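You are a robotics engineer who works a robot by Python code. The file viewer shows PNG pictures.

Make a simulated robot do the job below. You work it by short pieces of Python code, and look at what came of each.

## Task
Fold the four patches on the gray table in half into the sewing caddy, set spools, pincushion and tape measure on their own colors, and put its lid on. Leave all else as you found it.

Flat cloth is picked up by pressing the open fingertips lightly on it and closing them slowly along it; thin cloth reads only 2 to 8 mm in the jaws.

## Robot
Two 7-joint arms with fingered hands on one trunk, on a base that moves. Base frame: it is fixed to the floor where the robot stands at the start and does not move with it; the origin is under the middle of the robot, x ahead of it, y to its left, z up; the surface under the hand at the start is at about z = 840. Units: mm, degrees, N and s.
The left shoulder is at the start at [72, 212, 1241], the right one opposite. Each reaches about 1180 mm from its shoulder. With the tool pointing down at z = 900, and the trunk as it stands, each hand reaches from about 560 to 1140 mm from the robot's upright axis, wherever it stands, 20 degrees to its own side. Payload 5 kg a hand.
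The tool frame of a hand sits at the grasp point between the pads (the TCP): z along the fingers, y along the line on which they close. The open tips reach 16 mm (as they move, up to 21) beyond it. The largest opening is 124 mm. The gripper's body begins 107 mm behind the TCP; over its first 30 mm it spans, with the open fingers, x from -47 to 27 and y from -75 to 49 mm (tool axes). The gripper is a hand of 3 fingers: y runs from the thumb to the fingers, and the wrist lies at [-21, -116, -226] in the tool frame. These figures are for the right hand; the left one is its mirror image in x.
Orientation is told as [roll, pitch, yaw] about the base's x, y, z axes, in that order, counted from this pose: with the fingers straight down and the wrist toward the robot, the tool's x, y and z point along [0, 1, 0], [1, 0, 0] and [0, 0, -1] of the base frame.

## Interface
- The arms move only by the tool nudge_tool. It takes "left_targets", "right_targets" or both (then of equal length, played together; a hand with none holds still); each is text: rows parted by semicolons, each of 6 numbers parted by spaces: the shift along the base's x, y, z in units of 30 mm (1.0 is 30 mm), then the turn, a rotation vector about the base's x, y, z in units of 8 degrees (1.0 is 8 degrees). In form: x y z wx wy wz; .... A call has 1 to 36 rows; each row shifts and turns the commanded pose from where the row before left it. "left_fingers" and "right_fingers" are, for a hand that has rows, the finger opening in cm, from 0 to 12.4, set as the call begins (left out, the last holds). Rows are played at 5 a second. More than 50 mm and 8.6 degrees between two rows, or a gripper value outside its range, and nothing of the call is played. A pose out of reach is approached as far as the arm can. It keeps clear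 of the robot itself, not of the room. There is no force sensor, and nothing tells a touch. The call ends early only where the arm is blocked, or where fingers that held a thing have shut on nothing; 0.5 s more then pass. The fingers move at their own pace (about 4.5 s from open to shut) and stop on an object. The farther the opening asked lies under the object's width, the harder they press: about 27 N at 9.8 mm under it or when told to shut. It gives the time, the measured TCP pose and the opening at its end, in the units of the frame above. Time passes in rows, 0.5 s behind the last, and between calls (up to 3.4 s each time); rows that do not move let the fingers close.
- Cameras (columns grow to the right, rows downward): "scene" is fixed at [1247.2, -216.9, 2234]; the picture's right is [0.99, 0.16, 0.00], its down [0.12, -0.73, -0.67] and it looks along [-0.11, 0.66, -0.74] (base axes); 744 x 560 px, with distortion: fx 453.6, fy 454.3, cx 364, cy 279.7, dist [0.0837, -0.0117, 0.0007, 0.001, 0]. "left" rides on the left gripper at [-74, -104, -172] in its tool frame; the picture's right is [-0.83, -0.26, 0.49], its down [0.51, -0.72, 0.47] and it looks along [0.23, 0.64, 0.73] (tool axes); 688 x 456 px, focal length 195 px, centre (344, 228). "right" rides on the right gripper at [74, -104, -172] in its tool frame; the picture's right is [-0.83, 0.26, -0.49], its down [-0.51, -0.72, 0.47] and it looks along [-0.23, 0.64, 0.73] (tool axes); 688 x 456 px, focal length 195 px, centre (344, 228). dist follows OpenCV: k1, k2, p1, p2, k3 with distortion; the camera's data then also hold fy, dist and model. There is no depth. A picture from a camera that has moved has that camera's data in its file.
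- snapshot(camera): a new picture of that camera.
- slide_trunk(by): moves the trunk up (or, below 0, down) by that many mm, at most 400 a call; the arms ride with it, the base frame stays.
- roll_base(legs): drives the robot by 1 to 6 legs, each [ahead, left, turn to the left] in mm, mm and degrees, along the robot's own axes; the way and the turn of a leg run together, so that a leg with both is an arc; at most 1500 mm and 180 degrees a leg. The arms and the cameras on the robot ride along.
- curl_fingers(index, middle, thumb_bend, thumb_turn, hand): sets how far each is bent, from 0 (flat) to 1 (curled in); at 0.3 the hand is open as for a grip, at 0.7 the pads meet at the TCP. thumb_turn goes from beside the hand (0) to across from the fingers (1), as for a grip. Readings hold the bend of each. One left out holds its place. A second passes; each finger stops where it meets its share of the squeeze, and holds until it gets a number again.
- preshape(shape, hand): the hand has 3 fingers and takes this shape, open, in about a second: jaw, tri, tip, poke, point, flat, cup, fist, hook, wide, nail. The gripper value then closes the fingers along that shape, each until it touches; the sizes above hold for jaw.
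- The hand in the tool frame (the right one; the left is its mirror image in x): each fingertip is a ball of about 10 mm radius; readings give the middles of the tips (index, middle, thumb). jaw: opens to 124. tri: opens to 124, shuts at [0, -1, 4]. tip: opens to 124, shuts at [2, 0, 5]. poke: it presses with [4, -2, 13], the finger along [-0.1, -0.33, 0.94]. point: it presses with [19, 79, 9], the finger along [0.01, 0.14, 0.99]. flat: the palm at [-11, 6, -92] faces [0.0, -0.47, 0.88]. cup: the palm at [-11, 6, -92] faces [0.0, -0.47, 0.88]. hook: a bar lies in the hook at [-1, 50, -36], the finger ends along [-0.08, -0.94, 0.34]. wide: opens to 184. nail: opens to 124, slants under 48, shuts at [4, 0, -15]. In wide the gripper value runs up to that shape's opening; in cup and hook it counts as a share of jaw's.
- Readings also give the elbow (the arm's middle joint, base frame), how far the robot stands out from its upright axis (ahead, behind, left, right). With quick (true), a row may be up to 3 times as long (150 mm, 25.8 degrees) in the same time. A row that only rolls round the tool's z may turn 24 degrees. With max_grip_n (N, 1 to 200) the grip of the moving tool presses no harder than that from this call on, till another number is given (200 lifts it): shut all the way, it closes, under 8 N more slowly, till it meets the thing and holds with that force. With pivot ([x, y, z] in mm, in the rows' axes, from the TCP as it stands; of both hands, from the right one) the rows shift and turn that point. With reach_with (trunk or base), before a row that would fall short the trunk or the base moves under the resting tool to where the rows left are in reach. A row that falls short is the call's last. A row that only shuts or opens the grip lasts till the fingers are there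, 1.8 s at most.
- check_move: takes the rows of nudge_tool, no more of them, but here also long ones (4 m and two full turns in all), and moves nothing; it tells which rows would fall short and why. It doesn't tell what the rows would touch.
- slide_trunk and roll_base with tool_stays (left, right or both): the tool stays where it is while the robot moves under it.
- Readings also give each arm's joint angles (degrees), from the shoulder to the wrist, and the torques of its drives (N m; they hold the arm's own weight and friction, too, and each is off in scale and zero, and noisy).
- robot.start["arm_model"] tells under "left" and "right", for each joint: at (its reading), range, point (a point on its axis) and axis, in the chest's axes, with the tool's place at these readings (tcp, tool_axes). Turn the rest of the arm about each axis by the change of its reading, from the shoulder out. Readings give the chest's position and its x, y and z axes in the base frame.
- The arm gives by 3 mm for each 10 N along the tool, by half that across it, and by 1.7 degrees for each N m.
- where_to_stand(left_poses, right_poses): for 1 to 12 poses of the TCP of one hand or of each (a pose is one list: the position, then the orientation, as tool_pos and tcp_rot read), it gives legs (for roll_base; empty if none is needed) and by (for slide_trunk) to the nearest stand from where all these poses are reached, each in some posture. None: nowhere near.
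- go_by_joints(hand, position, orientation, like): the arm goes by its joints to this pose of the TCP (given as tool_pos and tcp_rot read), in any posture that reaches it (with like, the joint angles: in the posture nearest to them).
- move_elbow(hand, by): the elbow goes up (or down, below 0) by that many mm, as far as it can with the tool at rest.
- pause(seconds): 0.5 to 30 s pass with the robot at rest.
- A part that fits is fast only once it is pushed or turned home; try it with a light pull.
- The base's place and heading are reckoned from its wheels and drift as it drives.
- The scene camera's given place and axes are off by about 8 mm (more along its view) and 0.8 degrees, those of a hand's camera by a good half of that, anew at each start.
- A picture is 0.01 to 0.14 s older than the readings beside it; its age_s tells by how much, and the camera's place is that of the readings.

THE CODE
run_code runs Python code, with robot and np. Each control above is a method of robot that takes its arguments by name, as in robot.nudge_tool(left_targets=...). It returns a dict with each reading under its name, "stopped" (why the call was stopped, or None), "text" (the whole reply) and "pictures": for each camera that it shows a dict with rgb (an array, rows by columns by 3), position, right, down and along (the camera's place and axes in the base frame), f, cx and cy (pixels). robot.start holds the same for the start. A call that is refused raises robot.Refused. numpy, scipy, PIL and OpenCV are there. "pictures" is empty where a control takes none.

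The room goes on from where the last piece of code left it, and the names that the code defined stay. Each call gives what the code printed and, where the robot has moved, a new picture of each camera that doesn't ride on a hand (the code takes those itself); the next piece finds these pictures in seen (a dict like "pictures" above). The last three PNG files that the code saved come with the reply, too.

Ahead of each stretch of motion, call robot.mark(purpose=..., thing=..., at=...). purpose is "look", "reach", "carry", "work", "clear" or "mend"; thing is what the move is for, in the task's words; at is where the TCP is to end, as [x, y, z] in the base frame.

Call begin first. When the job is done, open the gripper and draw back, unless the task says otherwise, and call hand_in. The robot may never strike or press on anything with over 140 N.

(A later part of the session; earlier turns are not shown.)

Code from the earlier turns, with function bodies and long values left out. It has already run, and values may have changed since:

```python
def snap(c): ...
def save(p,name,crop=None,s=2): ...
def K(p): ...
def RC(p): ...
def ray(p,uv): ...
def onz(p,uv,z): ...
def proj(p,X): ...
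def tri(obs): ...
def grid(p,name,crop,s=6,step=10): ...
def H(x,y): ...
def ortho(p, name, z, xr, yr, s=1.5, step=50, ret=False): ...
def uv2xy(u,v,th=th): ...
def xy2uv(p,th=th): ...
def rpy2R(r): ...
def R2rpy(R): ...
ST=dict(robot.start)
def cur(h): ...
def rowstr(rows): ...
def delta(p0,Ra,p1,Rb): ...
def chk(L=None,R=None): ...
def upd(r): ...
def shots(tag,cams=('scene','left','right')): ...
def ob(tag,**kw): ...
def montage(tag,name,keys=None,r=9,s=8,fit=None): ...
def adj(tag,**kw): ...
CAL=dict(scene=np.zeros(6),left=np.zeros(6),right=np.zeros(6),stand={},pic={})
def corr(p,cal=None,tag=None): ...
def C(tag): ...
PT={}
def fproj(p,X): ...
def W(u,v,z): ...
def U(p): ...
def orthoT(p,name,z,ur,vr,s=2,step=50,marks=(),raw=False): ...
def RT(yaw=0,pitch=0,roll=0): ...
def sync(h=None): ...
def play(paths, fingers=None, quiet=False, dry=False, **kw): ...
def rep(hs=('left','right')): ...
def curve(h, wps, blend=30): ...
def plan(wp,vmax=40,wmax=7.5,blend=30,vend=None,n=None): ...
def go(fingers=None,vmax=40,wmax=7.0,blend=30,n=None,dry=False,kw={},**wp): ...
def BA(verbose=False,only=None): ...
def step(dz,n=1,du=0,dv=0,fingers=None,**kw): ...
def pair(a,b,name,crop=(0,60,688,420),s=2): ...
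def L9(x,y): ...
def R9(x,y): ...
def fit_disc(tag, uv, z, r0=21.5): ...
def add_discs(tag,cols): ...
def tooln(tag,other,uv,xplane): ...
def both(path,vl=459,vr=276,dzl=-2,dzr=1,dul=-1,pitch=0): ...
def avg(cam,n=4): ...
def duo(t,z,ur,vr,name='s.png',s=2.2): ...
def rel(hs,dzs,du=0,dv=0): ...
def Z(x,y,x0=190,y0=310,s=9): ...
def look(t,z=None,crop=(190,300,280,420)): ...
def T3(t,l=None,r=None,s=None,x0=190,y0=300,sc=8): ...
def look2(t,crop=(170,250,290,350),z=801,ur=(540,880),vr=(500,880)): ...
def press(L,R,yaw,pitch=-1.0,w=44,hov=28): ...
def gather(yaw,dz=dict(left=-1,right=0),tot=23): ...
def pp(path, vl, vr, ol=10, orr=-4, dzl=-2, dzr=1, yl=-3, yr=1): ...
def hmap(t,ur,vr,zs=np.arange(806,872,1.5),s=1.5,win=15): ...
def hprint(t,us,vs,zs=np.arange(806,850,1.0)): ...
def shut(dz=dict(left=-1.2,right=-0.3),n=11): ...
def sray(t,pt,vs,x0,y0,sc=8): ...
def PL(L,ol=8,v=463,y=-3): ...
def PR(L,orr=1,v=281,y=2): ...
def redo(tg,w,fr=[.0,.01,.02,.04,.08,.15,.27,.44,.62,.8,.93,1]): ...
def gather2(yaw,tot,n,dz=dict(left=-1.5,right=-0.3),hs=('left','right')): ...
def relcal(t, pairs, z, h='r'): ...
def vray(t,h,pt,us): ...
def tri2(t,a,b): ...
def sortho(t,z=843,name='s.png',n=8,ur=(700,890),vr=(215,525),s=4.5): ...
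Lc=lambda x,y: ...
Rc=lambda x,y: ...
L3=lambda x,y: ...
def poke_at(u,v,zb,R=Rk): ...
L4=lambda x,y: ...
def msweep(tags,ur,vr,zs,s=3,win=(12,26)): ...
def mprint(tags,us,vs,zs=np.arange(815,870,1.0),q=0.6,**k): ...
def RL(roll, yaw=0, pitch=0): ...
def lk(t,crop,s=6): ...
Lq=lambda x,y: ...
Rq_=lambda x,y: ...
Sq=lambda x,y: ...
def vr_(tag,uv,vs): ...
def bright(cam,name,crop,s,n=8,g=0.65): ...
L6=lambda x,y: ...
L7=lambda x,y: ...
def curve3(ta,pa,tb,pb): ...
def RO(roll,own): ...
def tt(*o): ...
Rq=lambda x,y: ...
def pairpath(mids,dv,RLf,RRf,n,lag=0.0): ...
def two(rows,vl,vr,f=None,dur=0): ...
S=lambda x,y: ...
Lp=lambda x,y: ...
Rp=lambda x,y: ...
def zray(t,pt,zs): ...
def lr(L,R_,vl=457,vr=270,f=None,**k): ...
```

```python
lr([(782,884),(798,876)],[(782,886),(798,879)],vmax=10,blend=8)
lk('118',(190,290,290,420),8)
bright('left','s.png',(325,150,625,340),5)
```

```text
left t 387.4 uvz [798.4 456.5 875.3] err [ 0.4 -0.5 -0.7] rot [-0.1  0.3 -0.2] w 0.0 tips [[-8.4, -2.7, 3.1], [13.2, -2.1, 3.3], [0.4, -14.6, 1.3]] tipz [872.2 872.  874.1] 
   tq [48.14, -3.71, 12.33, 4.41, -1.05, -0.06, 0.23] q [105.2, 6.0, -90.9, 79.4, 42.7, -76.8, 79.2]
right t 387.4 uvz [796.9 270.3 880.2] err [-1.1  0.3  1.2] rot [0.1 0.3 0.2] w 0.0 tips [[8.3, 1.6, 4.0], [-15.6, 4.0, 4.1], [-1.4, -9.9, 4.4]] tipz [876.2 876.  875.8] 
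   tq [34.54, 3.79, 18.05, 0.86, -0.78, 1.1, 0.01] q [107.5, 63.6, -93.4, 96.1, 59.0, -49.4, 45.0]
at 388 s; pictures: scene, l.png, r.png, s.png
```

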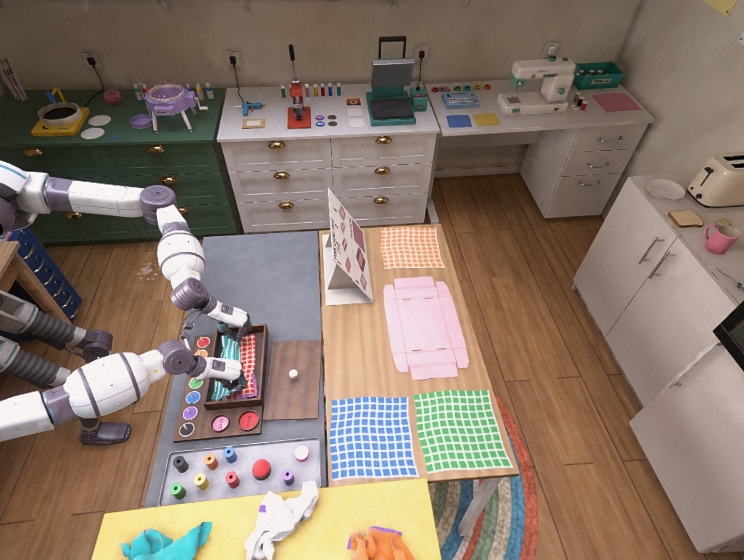

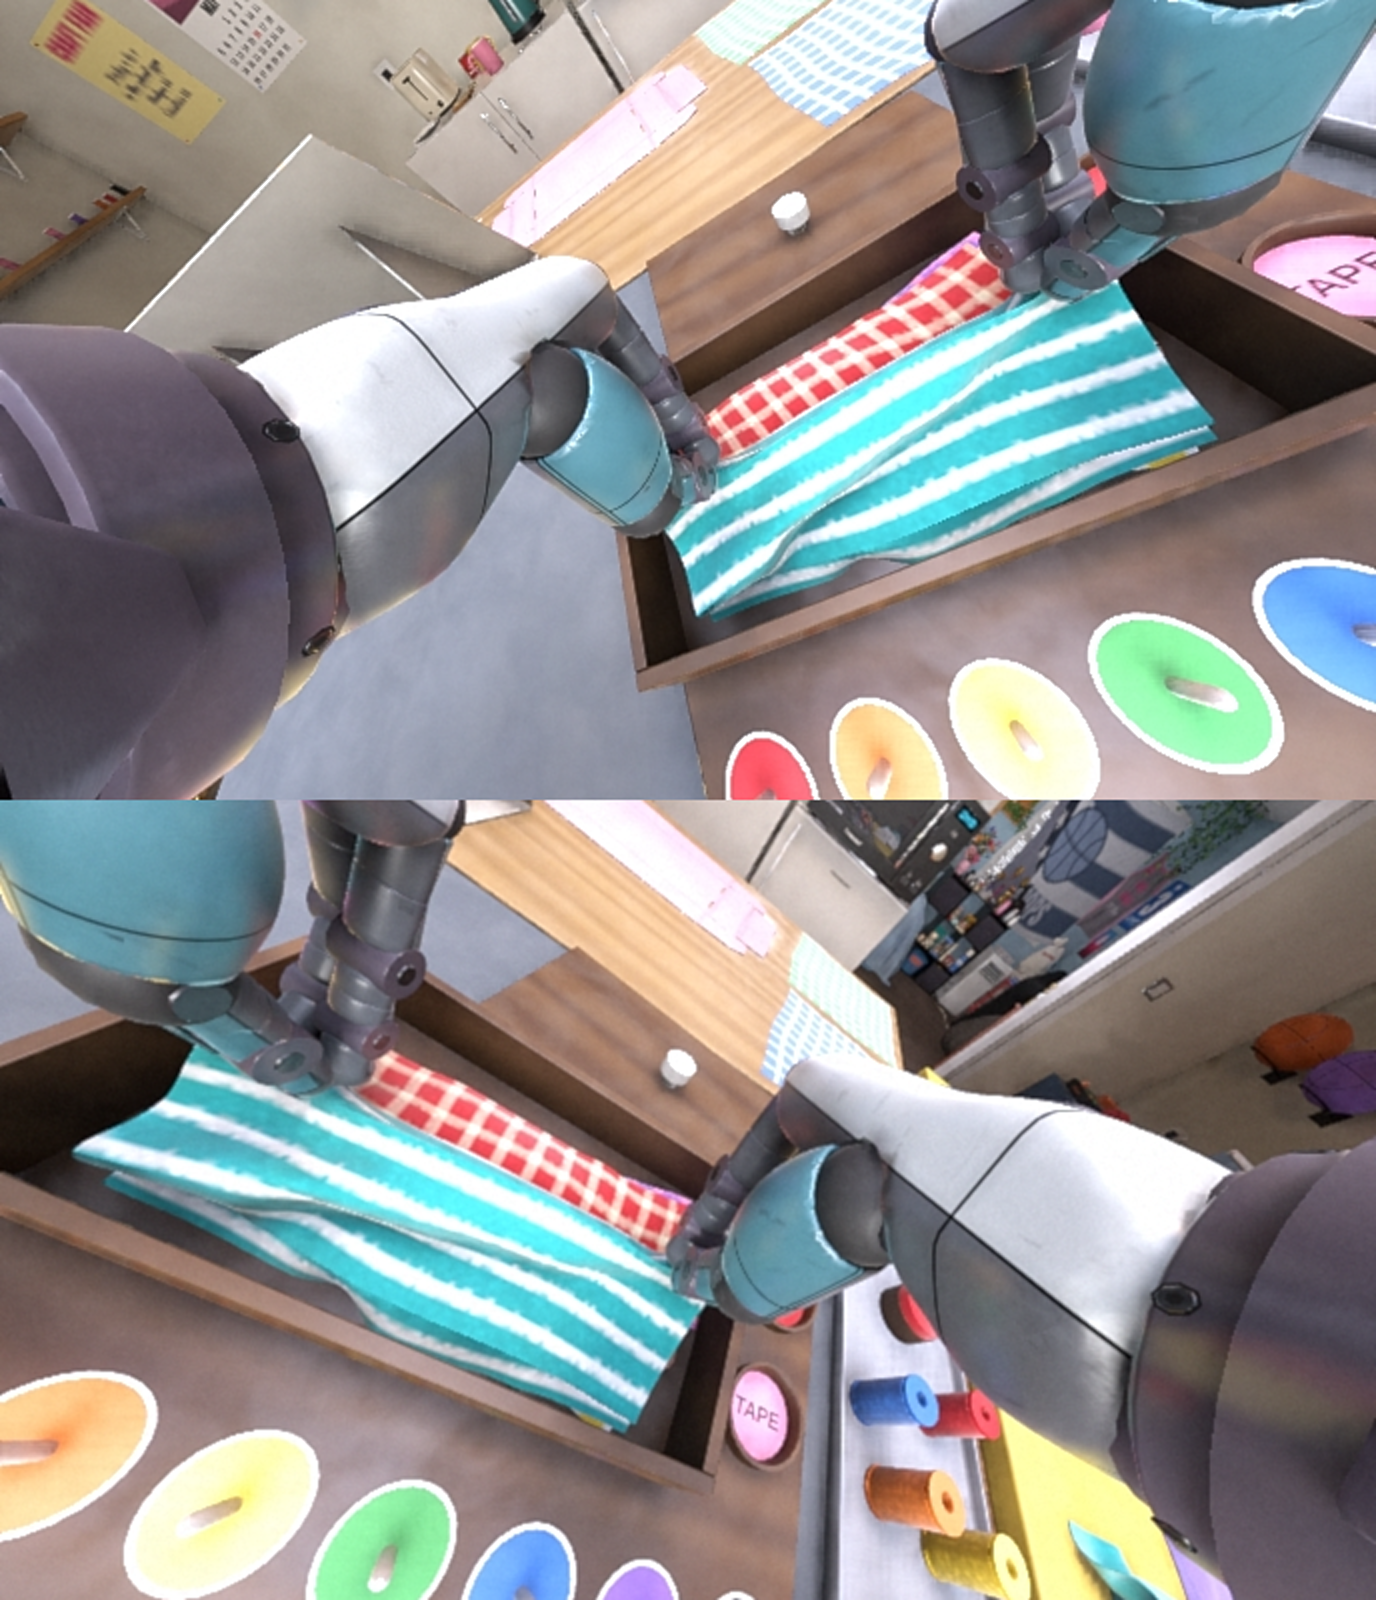

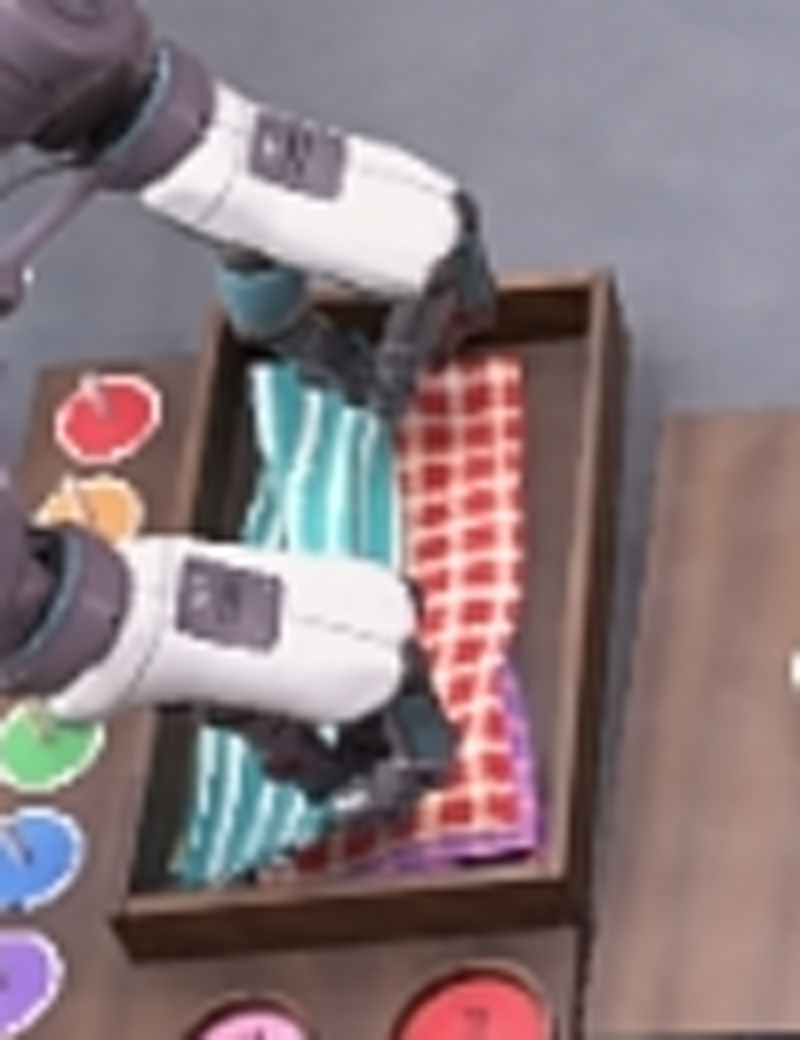

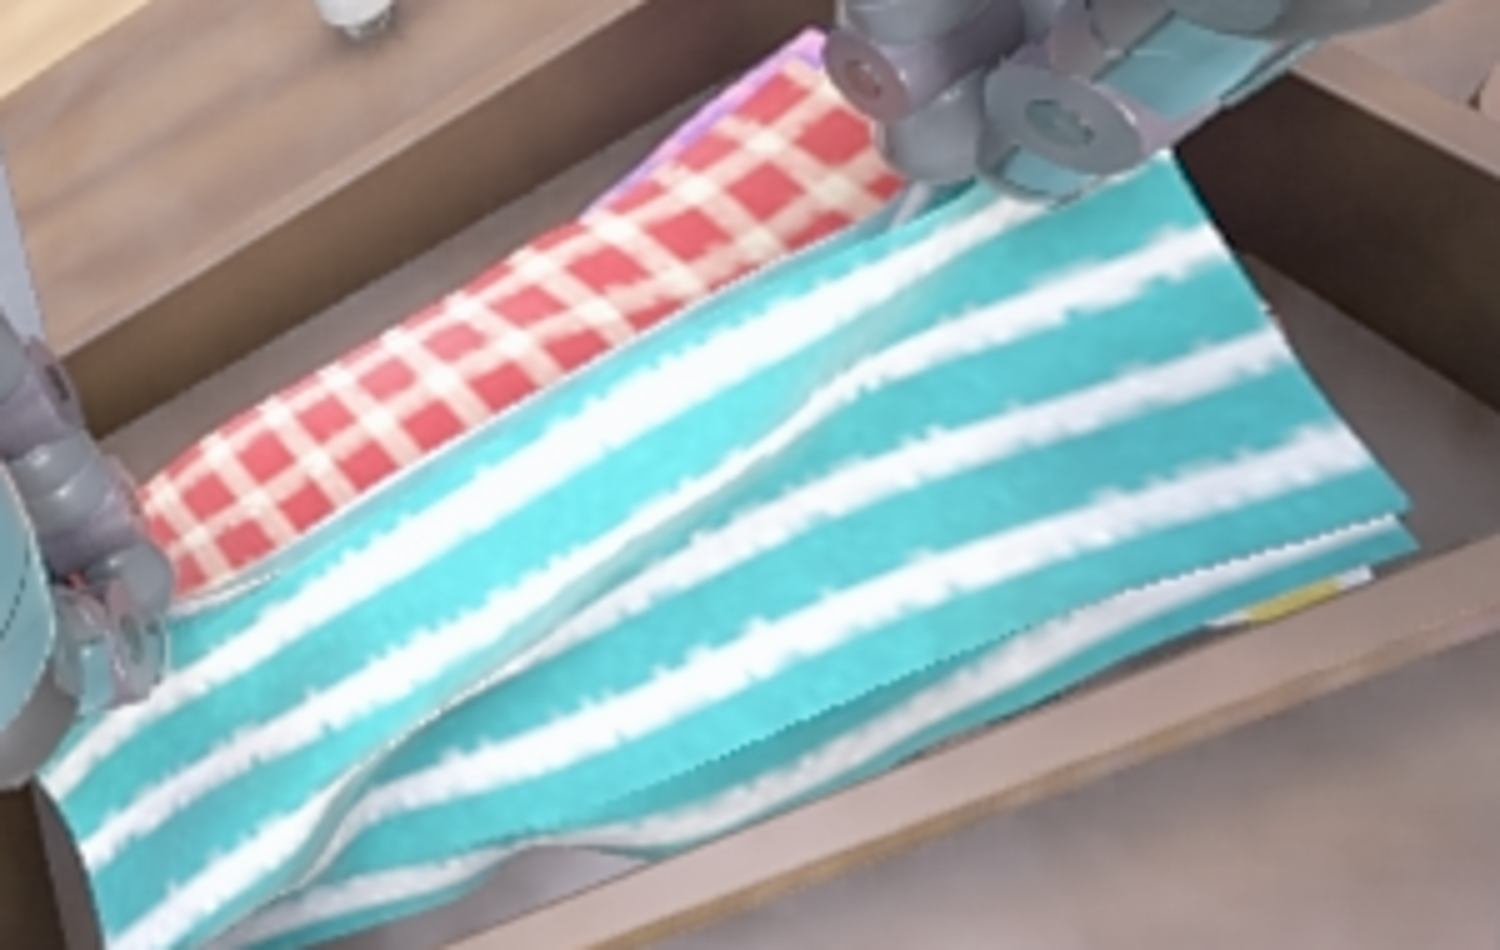

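```python
bright('right','r.png',(20,150,200,300),8)
bright('left','s.png',(320,270,460,370),9)
duo('118',825,(700,890),(215,525),'l.png',2.4)
```

```text
at 388 s; pictures: r.png, s.png, l.png
```

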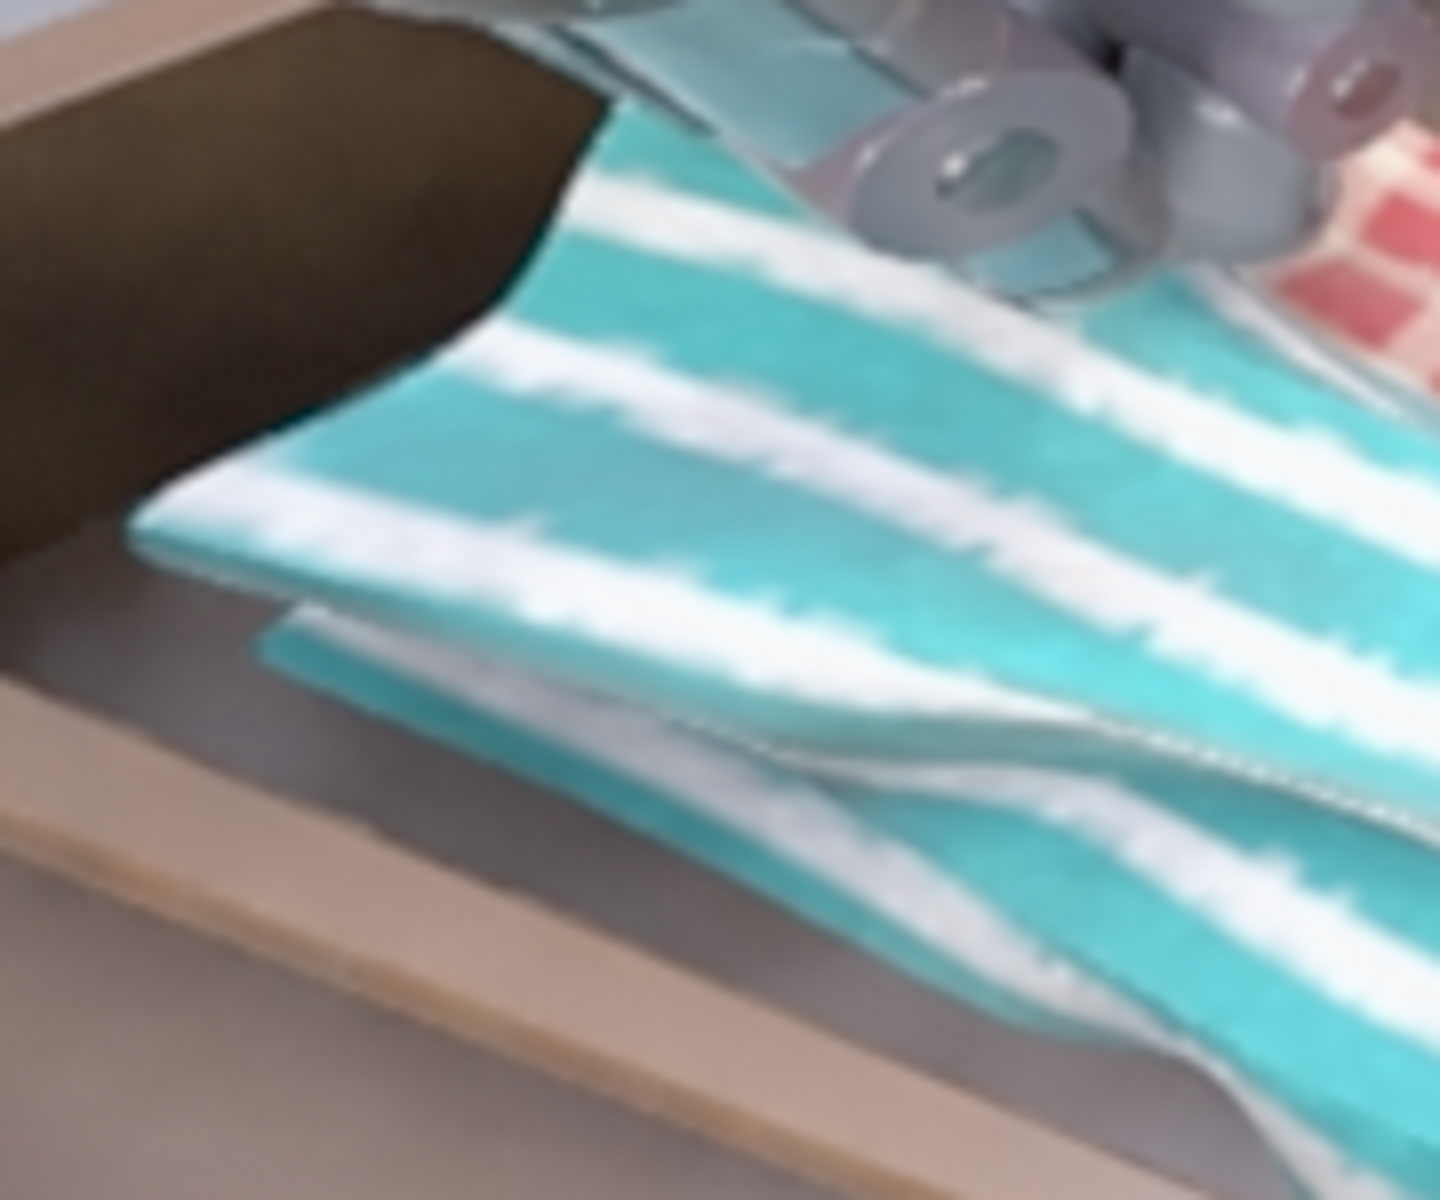

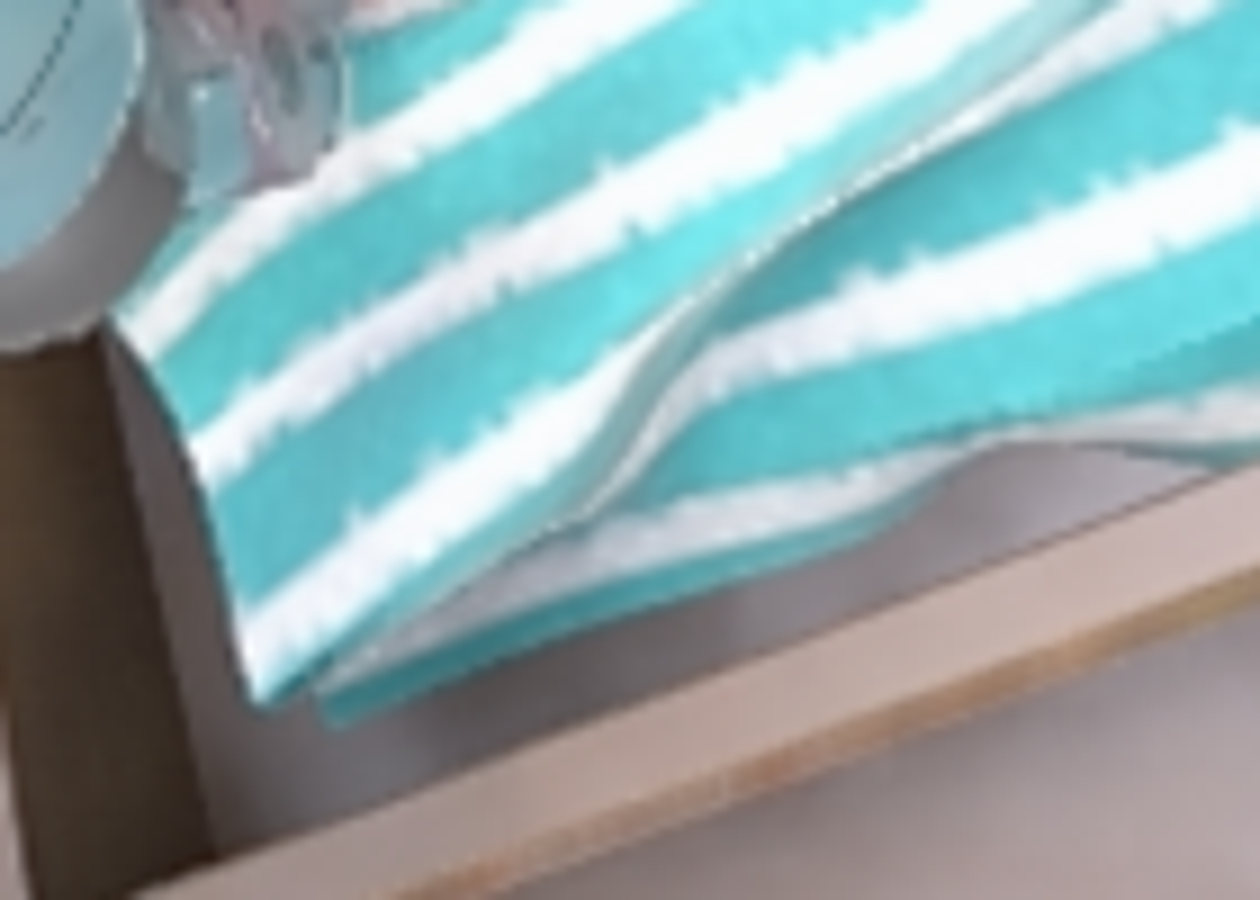

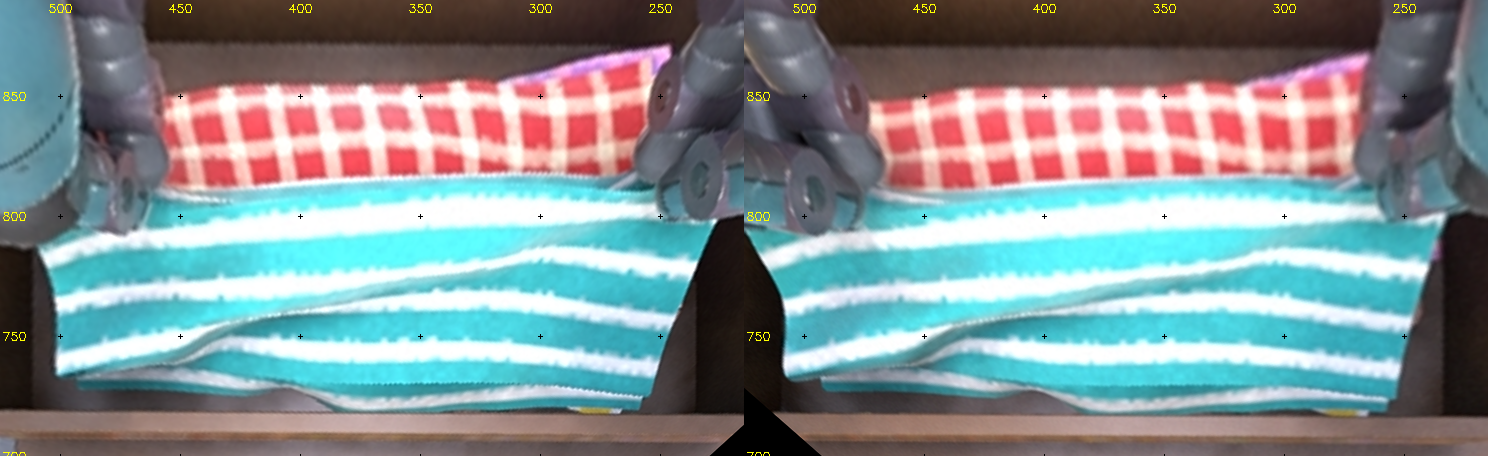

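```python
lr([(820,877)],[(805,877)],vmax=7)
lk('119',(190,290,290,420),8)
duo('119',825,(700,890),(215,525),'s.png',2.4)
```

```text
left t 388.8 uvz [820.9 455.7 876.2] err [ 0.9 -1.3 -0.8] rot [-0.1  0.3 -0.2] w 0.0 tips [[-8.4, -2.7, 3.1], [13.2, -2.1, 3.3], [0.4, -14.6, 1.3]] tipz [873.1 872.9 875. ] 
   tq [48.36, -3.7, 12.31, 5.11, -1.07, 0.02, 0.2] q [105.2, 4.8, -90.2, 75.2, 43.1, -75.1, 76.5]
right t 388.8 uvz [804.6 269.6 877.5] err [-0.4 -0.4  0.5] rot [0.1 0.3 0.2] w 0.0 tips [[8.3, 1.6, 4.0], [-15.6, 4.0, 4.1], [-1.4, -9.9, 4.4]] tipz [873.5 873.3 873.1] 
   tq [35.04, 3.13, 17.73, 0.22, -0.71, 0.87, 0.14] q [107.3, 62.8, -93.3, 94.7, 59.3, -49.1, 44.4]
at 389 s; pictures: scene, l.png, r.png, s.png
```

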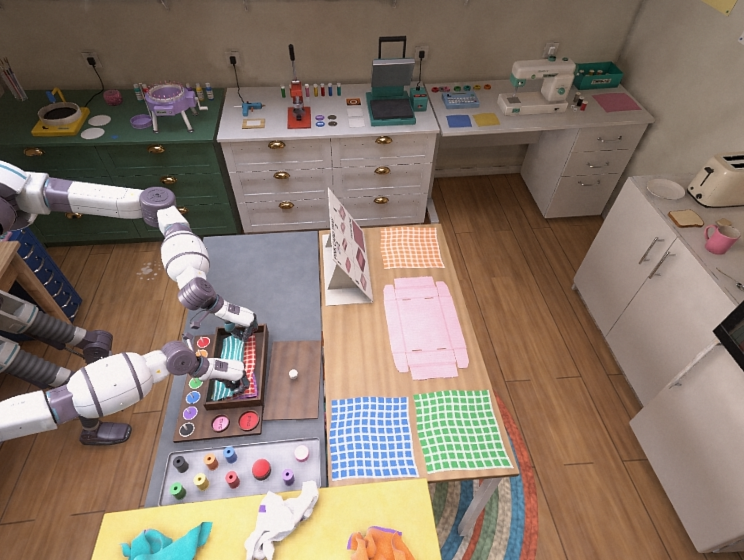

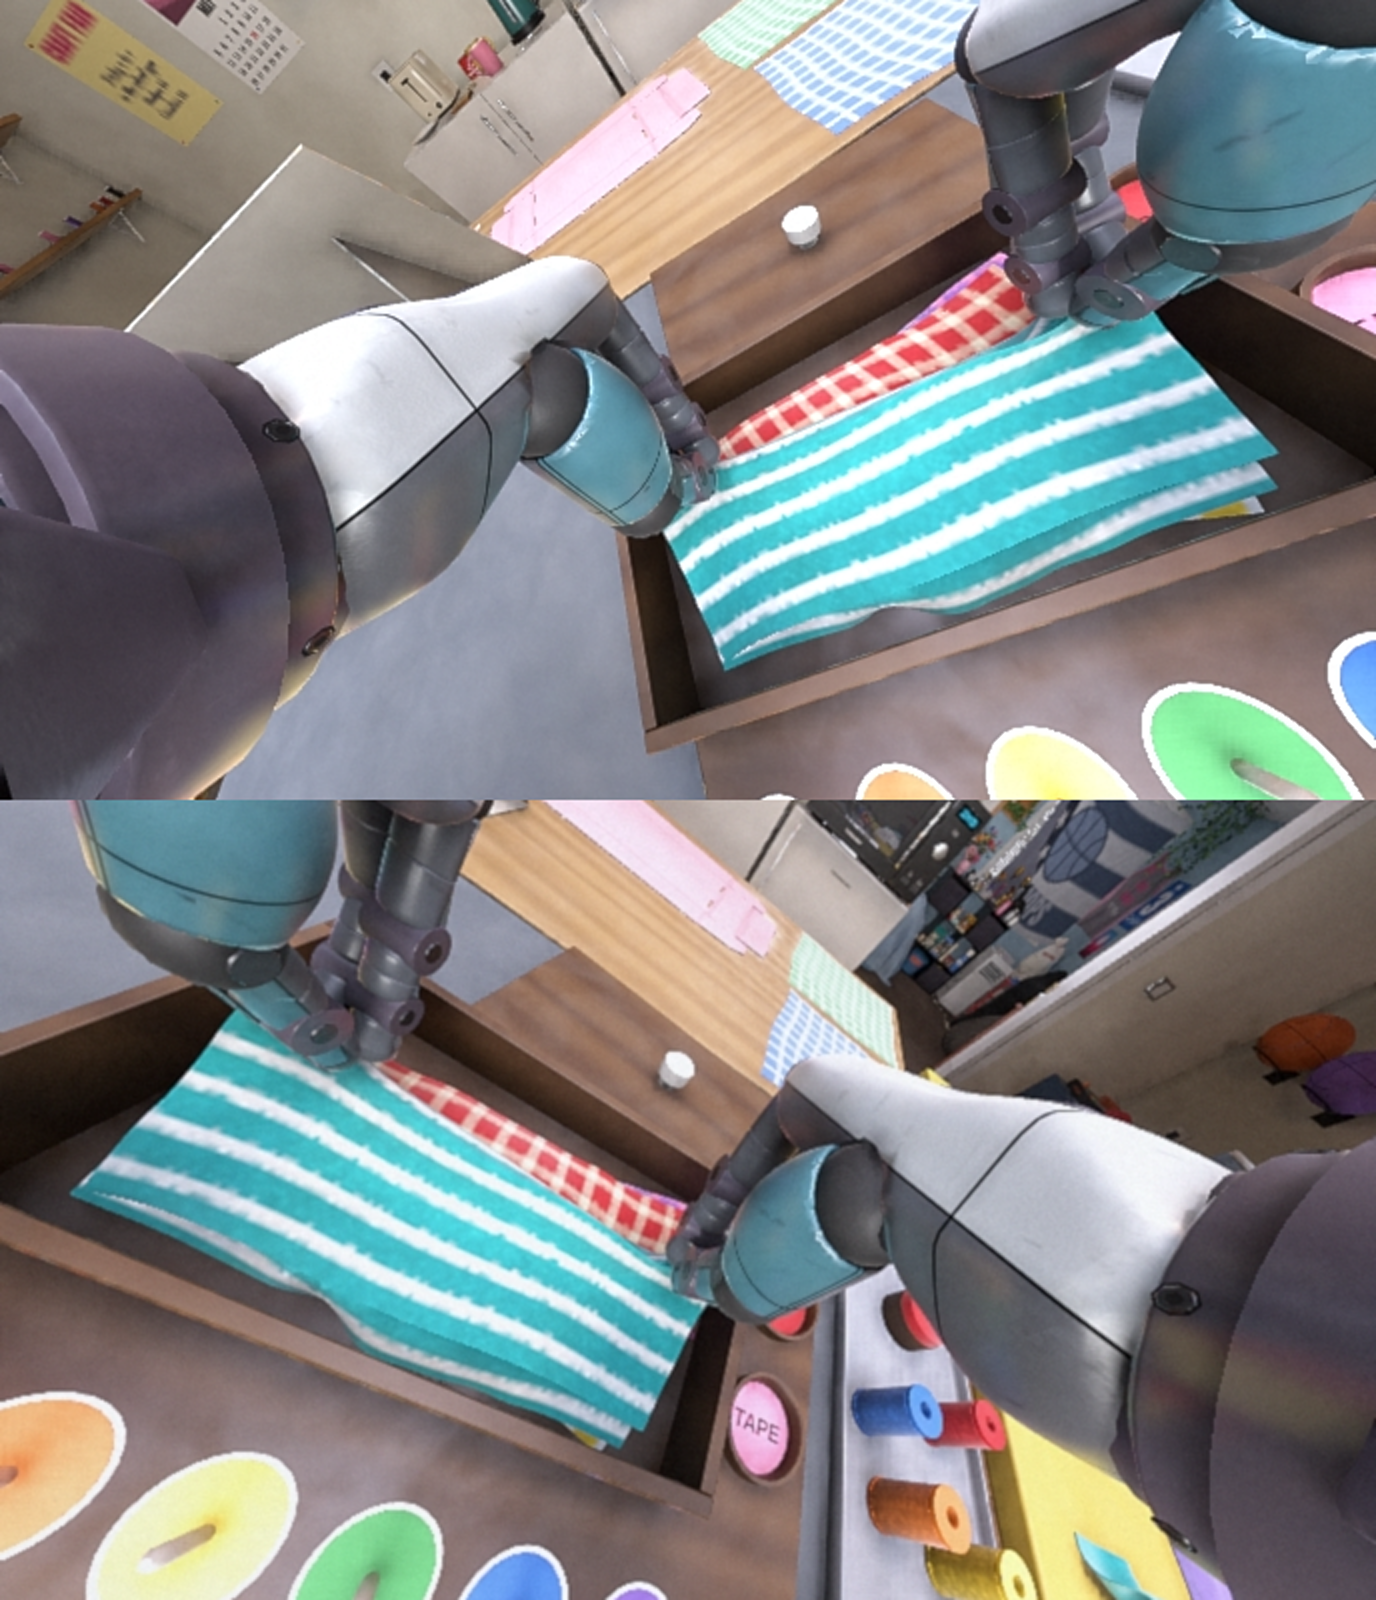

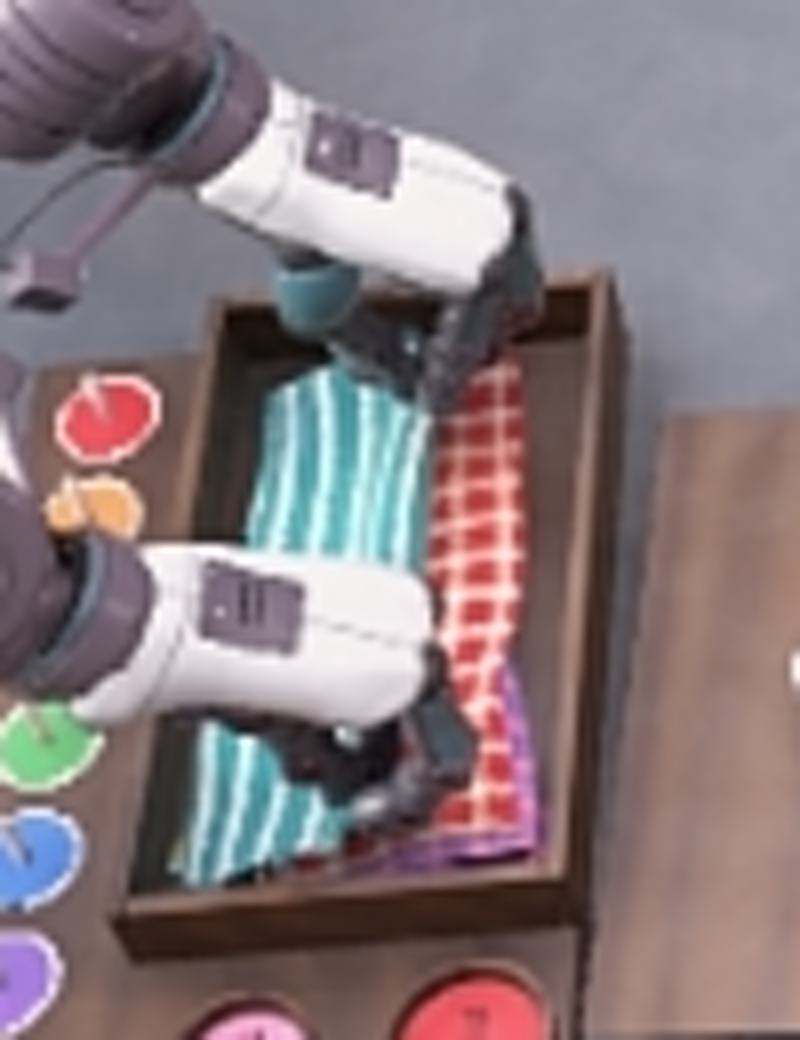

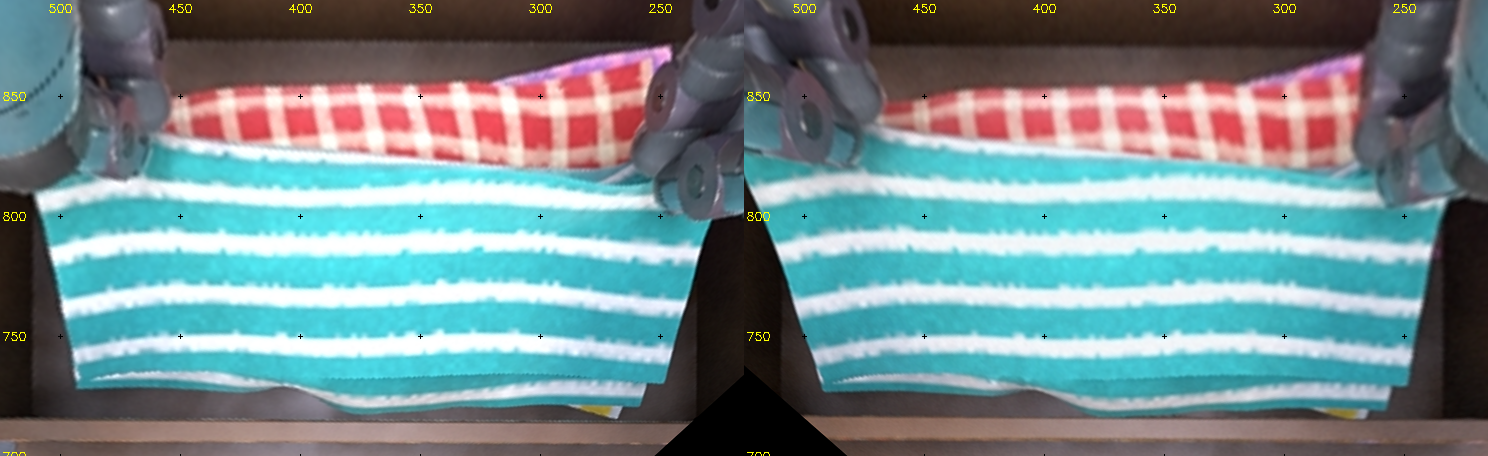

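```python
def two2(rows,l0,r0,f=None):
    return play({'left':[(W(l0[0]+u,l0[1],l0[2]+z),RT(0,p)) for u,z,p in rows],'right':[(W(r0[0]+u,r0[1],r0[2]+z),RT(0,p)) for u,z,p in rows]},f,quiet=True)
l0=(820,457,877);r0=(805,270,877)
two2([(1,-3,3),(2,-7,7),(3,-9,9)],l0,r0)
robot.mark(purpose='clear',thing='teal patch',at=W(838,457,965).tolist())
two2([(4,-9,10),(6,-9,10),(10,-8,10),(13,-6,10),(16,-2,10),(18,7,10),(19,20,9),(19,40,7),(19,62,4),(19,80,1),(19,88,0)],l0,r0,dict(left=28,right=28))
rep()
lk('120',(190,290,290,420),8)
duo('120',840,(700,890),(215,525),'s.png',2.4)
```

```text
left t 392.6 uvz [839.7 456.1 964.5] err [ 0.7 -0.9 -0.5] rot [-0.1  0.1  0. ] w 28.0 tips [[-7.5, 23.5, 5.2], [15.4, 24.7, 4.4], [0.6, -24.8, 3.7]] tipz [959.3 960.  960.8] 
   tq [49.11, -2.74, 12.9, 3.91, -0.91, 0.14, 0.13] q [110.7, 4.5, -86.8, 74.2, 48.2, -78.3, 72.7]
right t 392.6 uvz [823.3 269.8 965.8] err [-0.7 -0.2  0.8] rot [ 0.2  0.3 -0. ] w 26.9 tips [[9.2, 23.8, 5.1], [-16.4, 23.5, 4.8], [0.2, -25.0, 3.6]] tipz [960.7 960.8 962.3] 
   tq [36.09, -0.17, 18.75, -0.52, -0.48, 1.04, -0.15] q [113.0, 62.3, -90.1, 93.8, 65.6, -55.9, 39.6]
at 393 s; pictures: scene, l.png, r.png, s.png
```

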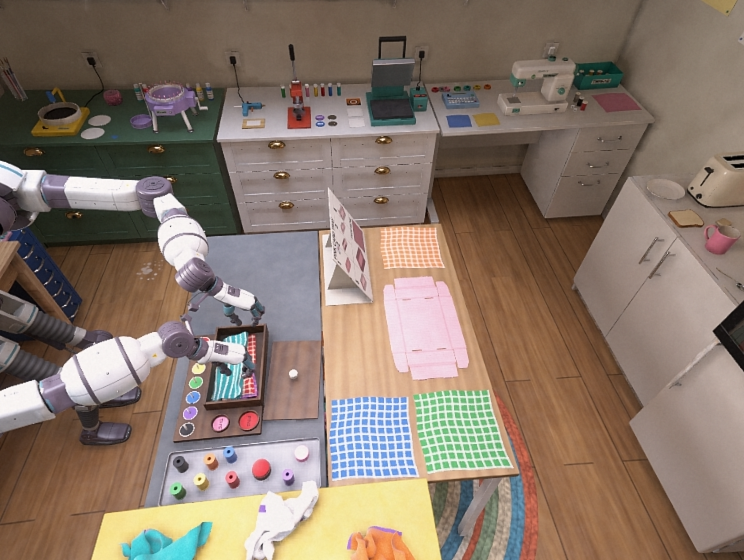

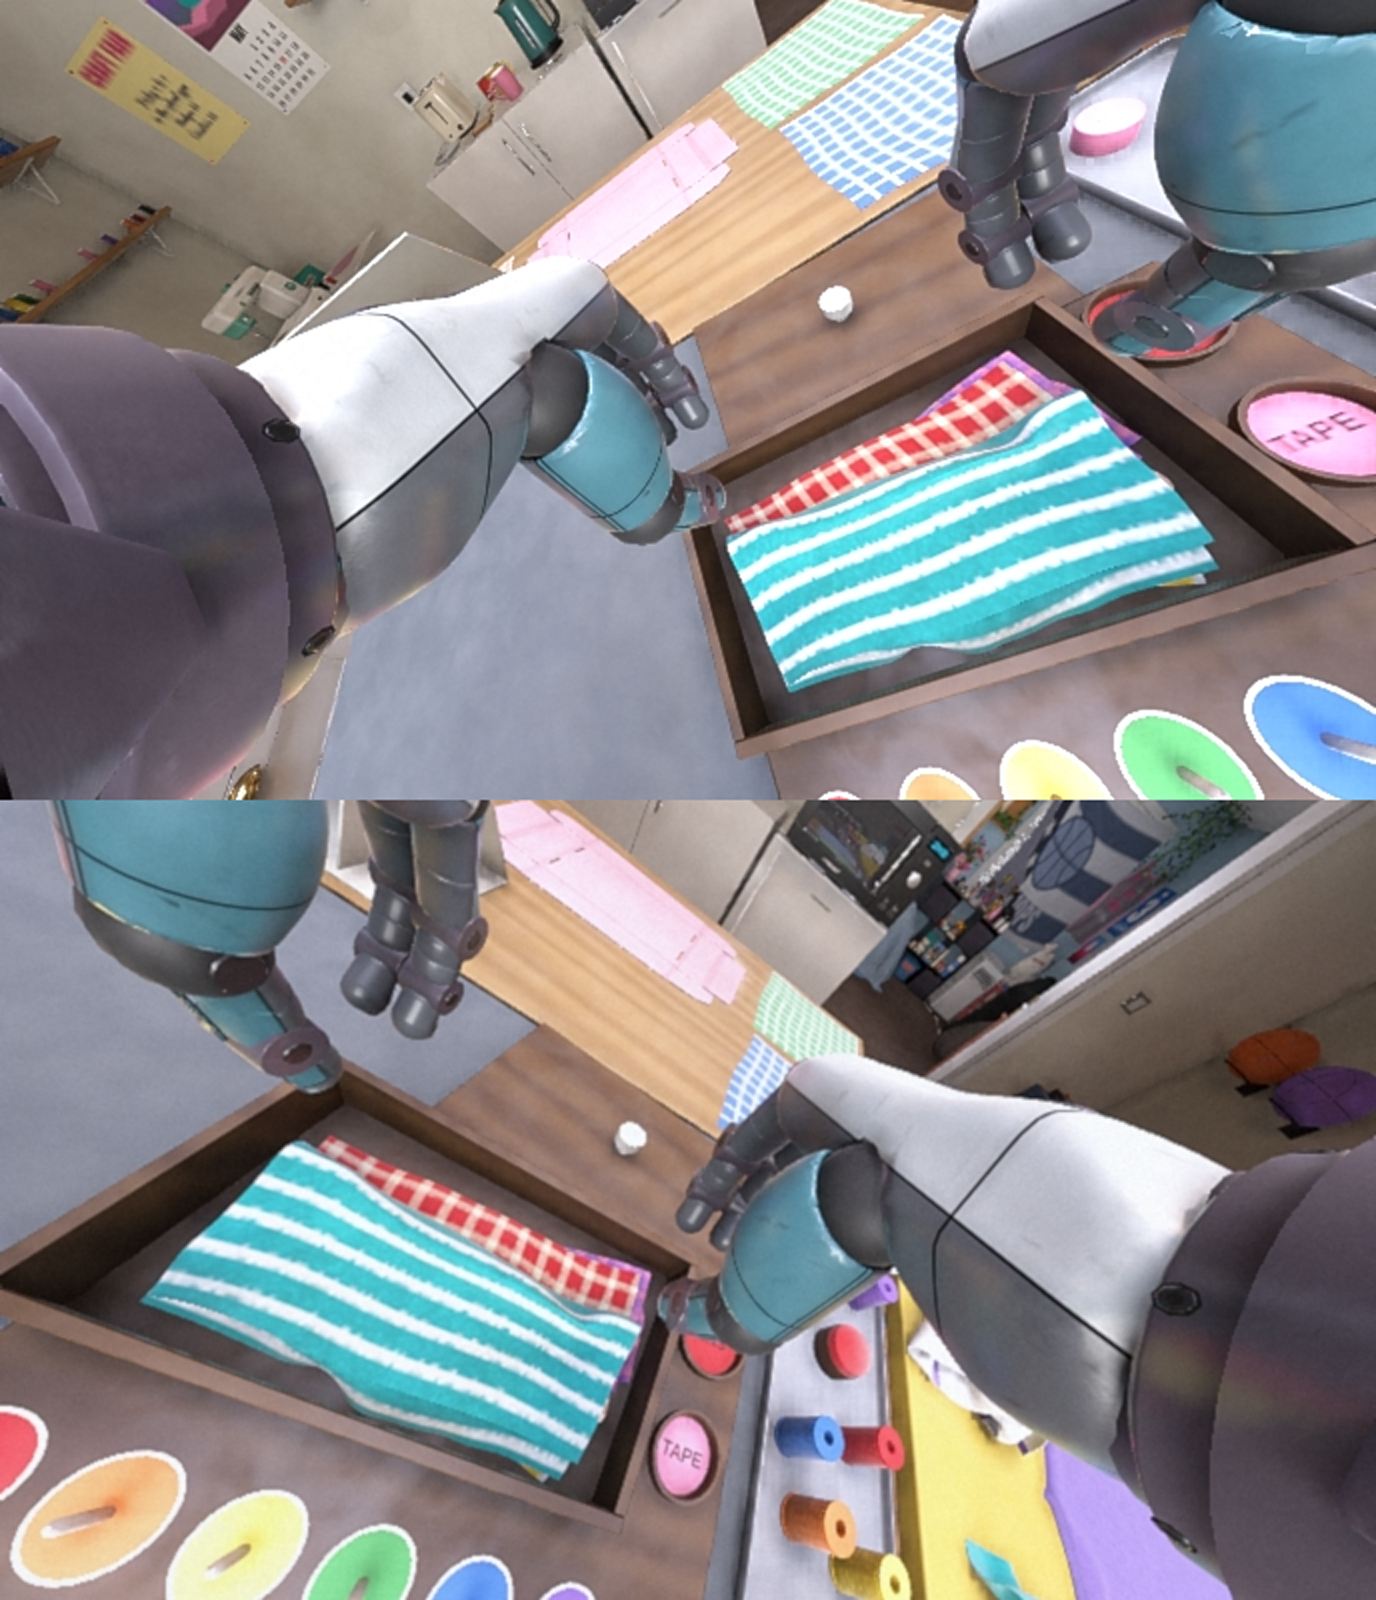

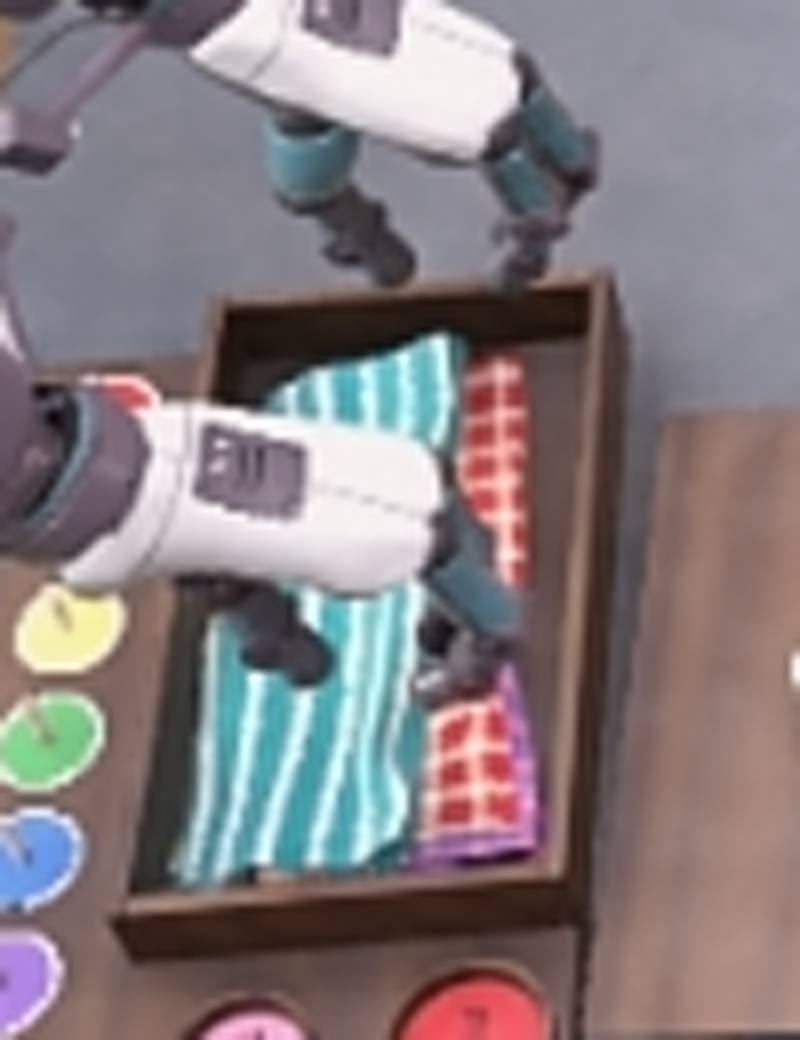

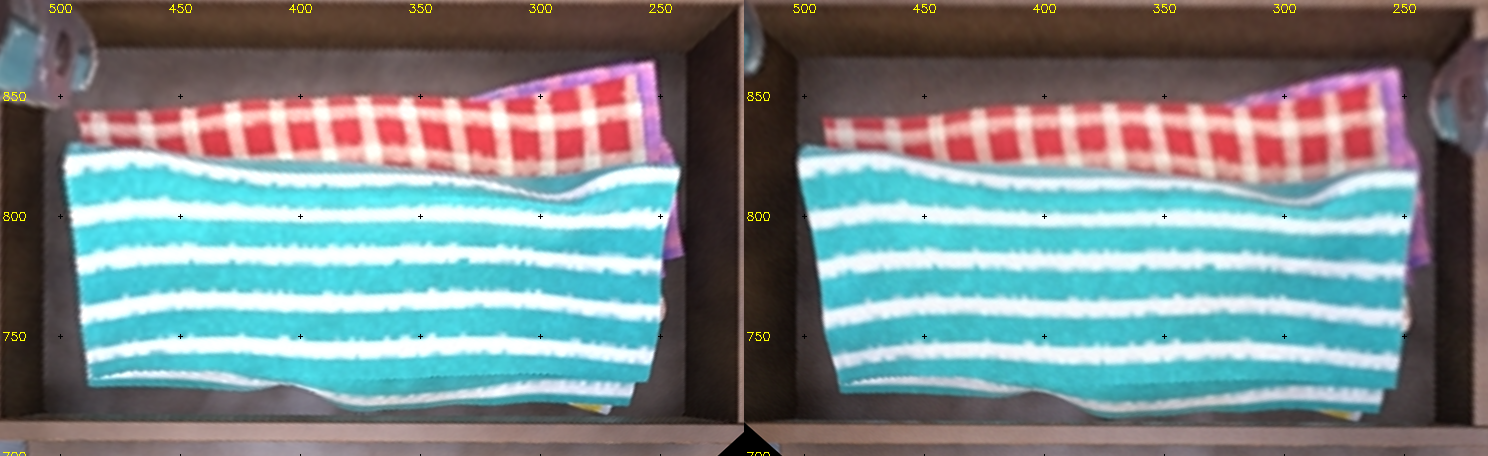

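```python
print(ST['robot x, y, heading'],ST['stands out'])
print({k:np.round(v,2) for k,v in CAL.items() if k in('left','right','scene')},CAL['stand'])
print({k:np.round(U(v),1).tolist() for k,v in PT.items()})
```

```text
[-167.1, 641.6, 14.2] [920.0, 260.0, 290.0, 700.0]
{'scene': array([-8. ,  3.1,  0.2,  0.6, -0.7, -0.4]), 'left': array([-4.1,  1. , -4.2,  0.6, -0. ,  0.2]), 'right': array([-1.9,  2.4,  7.2,  0.2,  0.2,  0.5])} {0: array([-2.9, -4.8, -0.2])}
{'basecornerFar': [861.8, 125.8, 809.9], 'basecornerNear': [595.2, 126.9, 810.0], 'blackdisc': [631.0, 159.8, 814.9], 'blacktop': [660.1, 49.4, 852.5], 'bluedisc': [631.2, 269.6, 814.9], 'bluetop': [801.6, 61.5, 852.4], 'boxFL': [861.0, 519.8, 856.8], 'boxFR': [862.8, 217.9, 856.7], 'boxNL': [683.3, 522.1, 856.7], 'boxNR': [682.7, 216.6, 857.0], 'cardL': [1107.3, 1051.0, 802.6], 'cardR': [1108.0, 633.6, 801.5], 'greendisc': [631.2, 324.4, 814.7], 'greentop': [666.7, -25.5, 852.6], 'lidFL': [1086.0, 462.4, 807.7], 'lidFR': [1068.0, 160.5, 807.6], 'lidNL': [909.7, 474.9, 807.4], 'lidNR': [888.8, 172.6, 807.4], 'orangedisc': [631.4, 434.1, 814.9], 'orangetop': [747.7, 47.1, 852.4], 'purFL': [1060.2, 800.5, 800.1], 'purFR': [1063.7, 555.4, 800.3], 'purNL': [838.4, 800.0, 800.4], 'purNR': [842.7, 554.5, 800.0], 'purpledisc': [631.1, 214.8, 815.0], 'purpletop': [977.8, -20.7, 852.6], 'redFL': [812.5, 1067.7, 800.2], 'redFR': [813.2, 822.9, 800.2], 'redNL': [591.7, 1071.2, 800.2], 'redNR': [590.5, 825.7, 800.1], 'reddisc': [631.4, 488.8, 814.9], 'redtop': [817.0, -11.5, 852.5], 'tabNL': [570.4, 1084.5, 796.3], 'tabNR': [571.8, -53.6, 796.3], 'tealFL': [1067.3, 1063.5, 800.3], 'tealFR': [1055.6, 819.0, 800.0], 'tealNL': [846.6, 1076.1, 800.3], 'tealNR': [836.5, 828.9, 800.1], 'yelFL': [819.8, 793.6, 800.2], 'yelNL': [597.2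, 808.0, 800.2], 'yelNR': [585.1, 562.5, 800.2], 'yellowdisc': [631.4, 379.3, 814.9], 'yellowtop': [728.6, -7.6, 852.5], 'baseNL': [595.7, 522.8, 810.0]}
at 393 s; pictures: none, as the robot has not moved
```

```python
robot.mark(purpose='reach',thing='spools',at=W(850,10,965).tolist())
r=upd(robot.roll_base(legs=[[22,-260,0]]));print(r['stopped'],ST['robot x, y, heading'])
STAND=2;sync();rep()
shots('121');pair('121l','121r','l.png',crop=(0,0,688,456))
```

```text
None [-87.3, 401.8, 14.3]
left t 395.6 uvz [863.3 207.5 964.4] err [0. 0. 0.] rot [0. 0. 0.] w 28.0 tips [[-7.5, 23.5, 5.2], [15.4, 24.7, 4.4], [0.6, -24.8, 3.7]] tipz [959.1 959.9 960.8] 
   tq [49.7, -2.59, 12.46, 4.13, -0.88, 0.17, 0.23] q [110.7, 4.5, -86.8, 74.1, 48.3, -78.3, 72.6]
right t 395.6 uvz [847.6  21.8 966.1] err [0. 0. 0.] rot [0. 0. 0.] w 26.9 tips [[9.2, 23.8, 5.1], [-16.4, 23.5, 4.8], [0.2, -25.0, 3.6]] tipz [960.9 961.2 962.6] 
   tq [36.95, 0.0, 18.13, -0.55, -0.63, 0.95, 0.09] q [113.0, 62.2, -90.1, 93.8, 65.4, -56.0, 39.6]
at 396 s; pictures: scene, l.png
```

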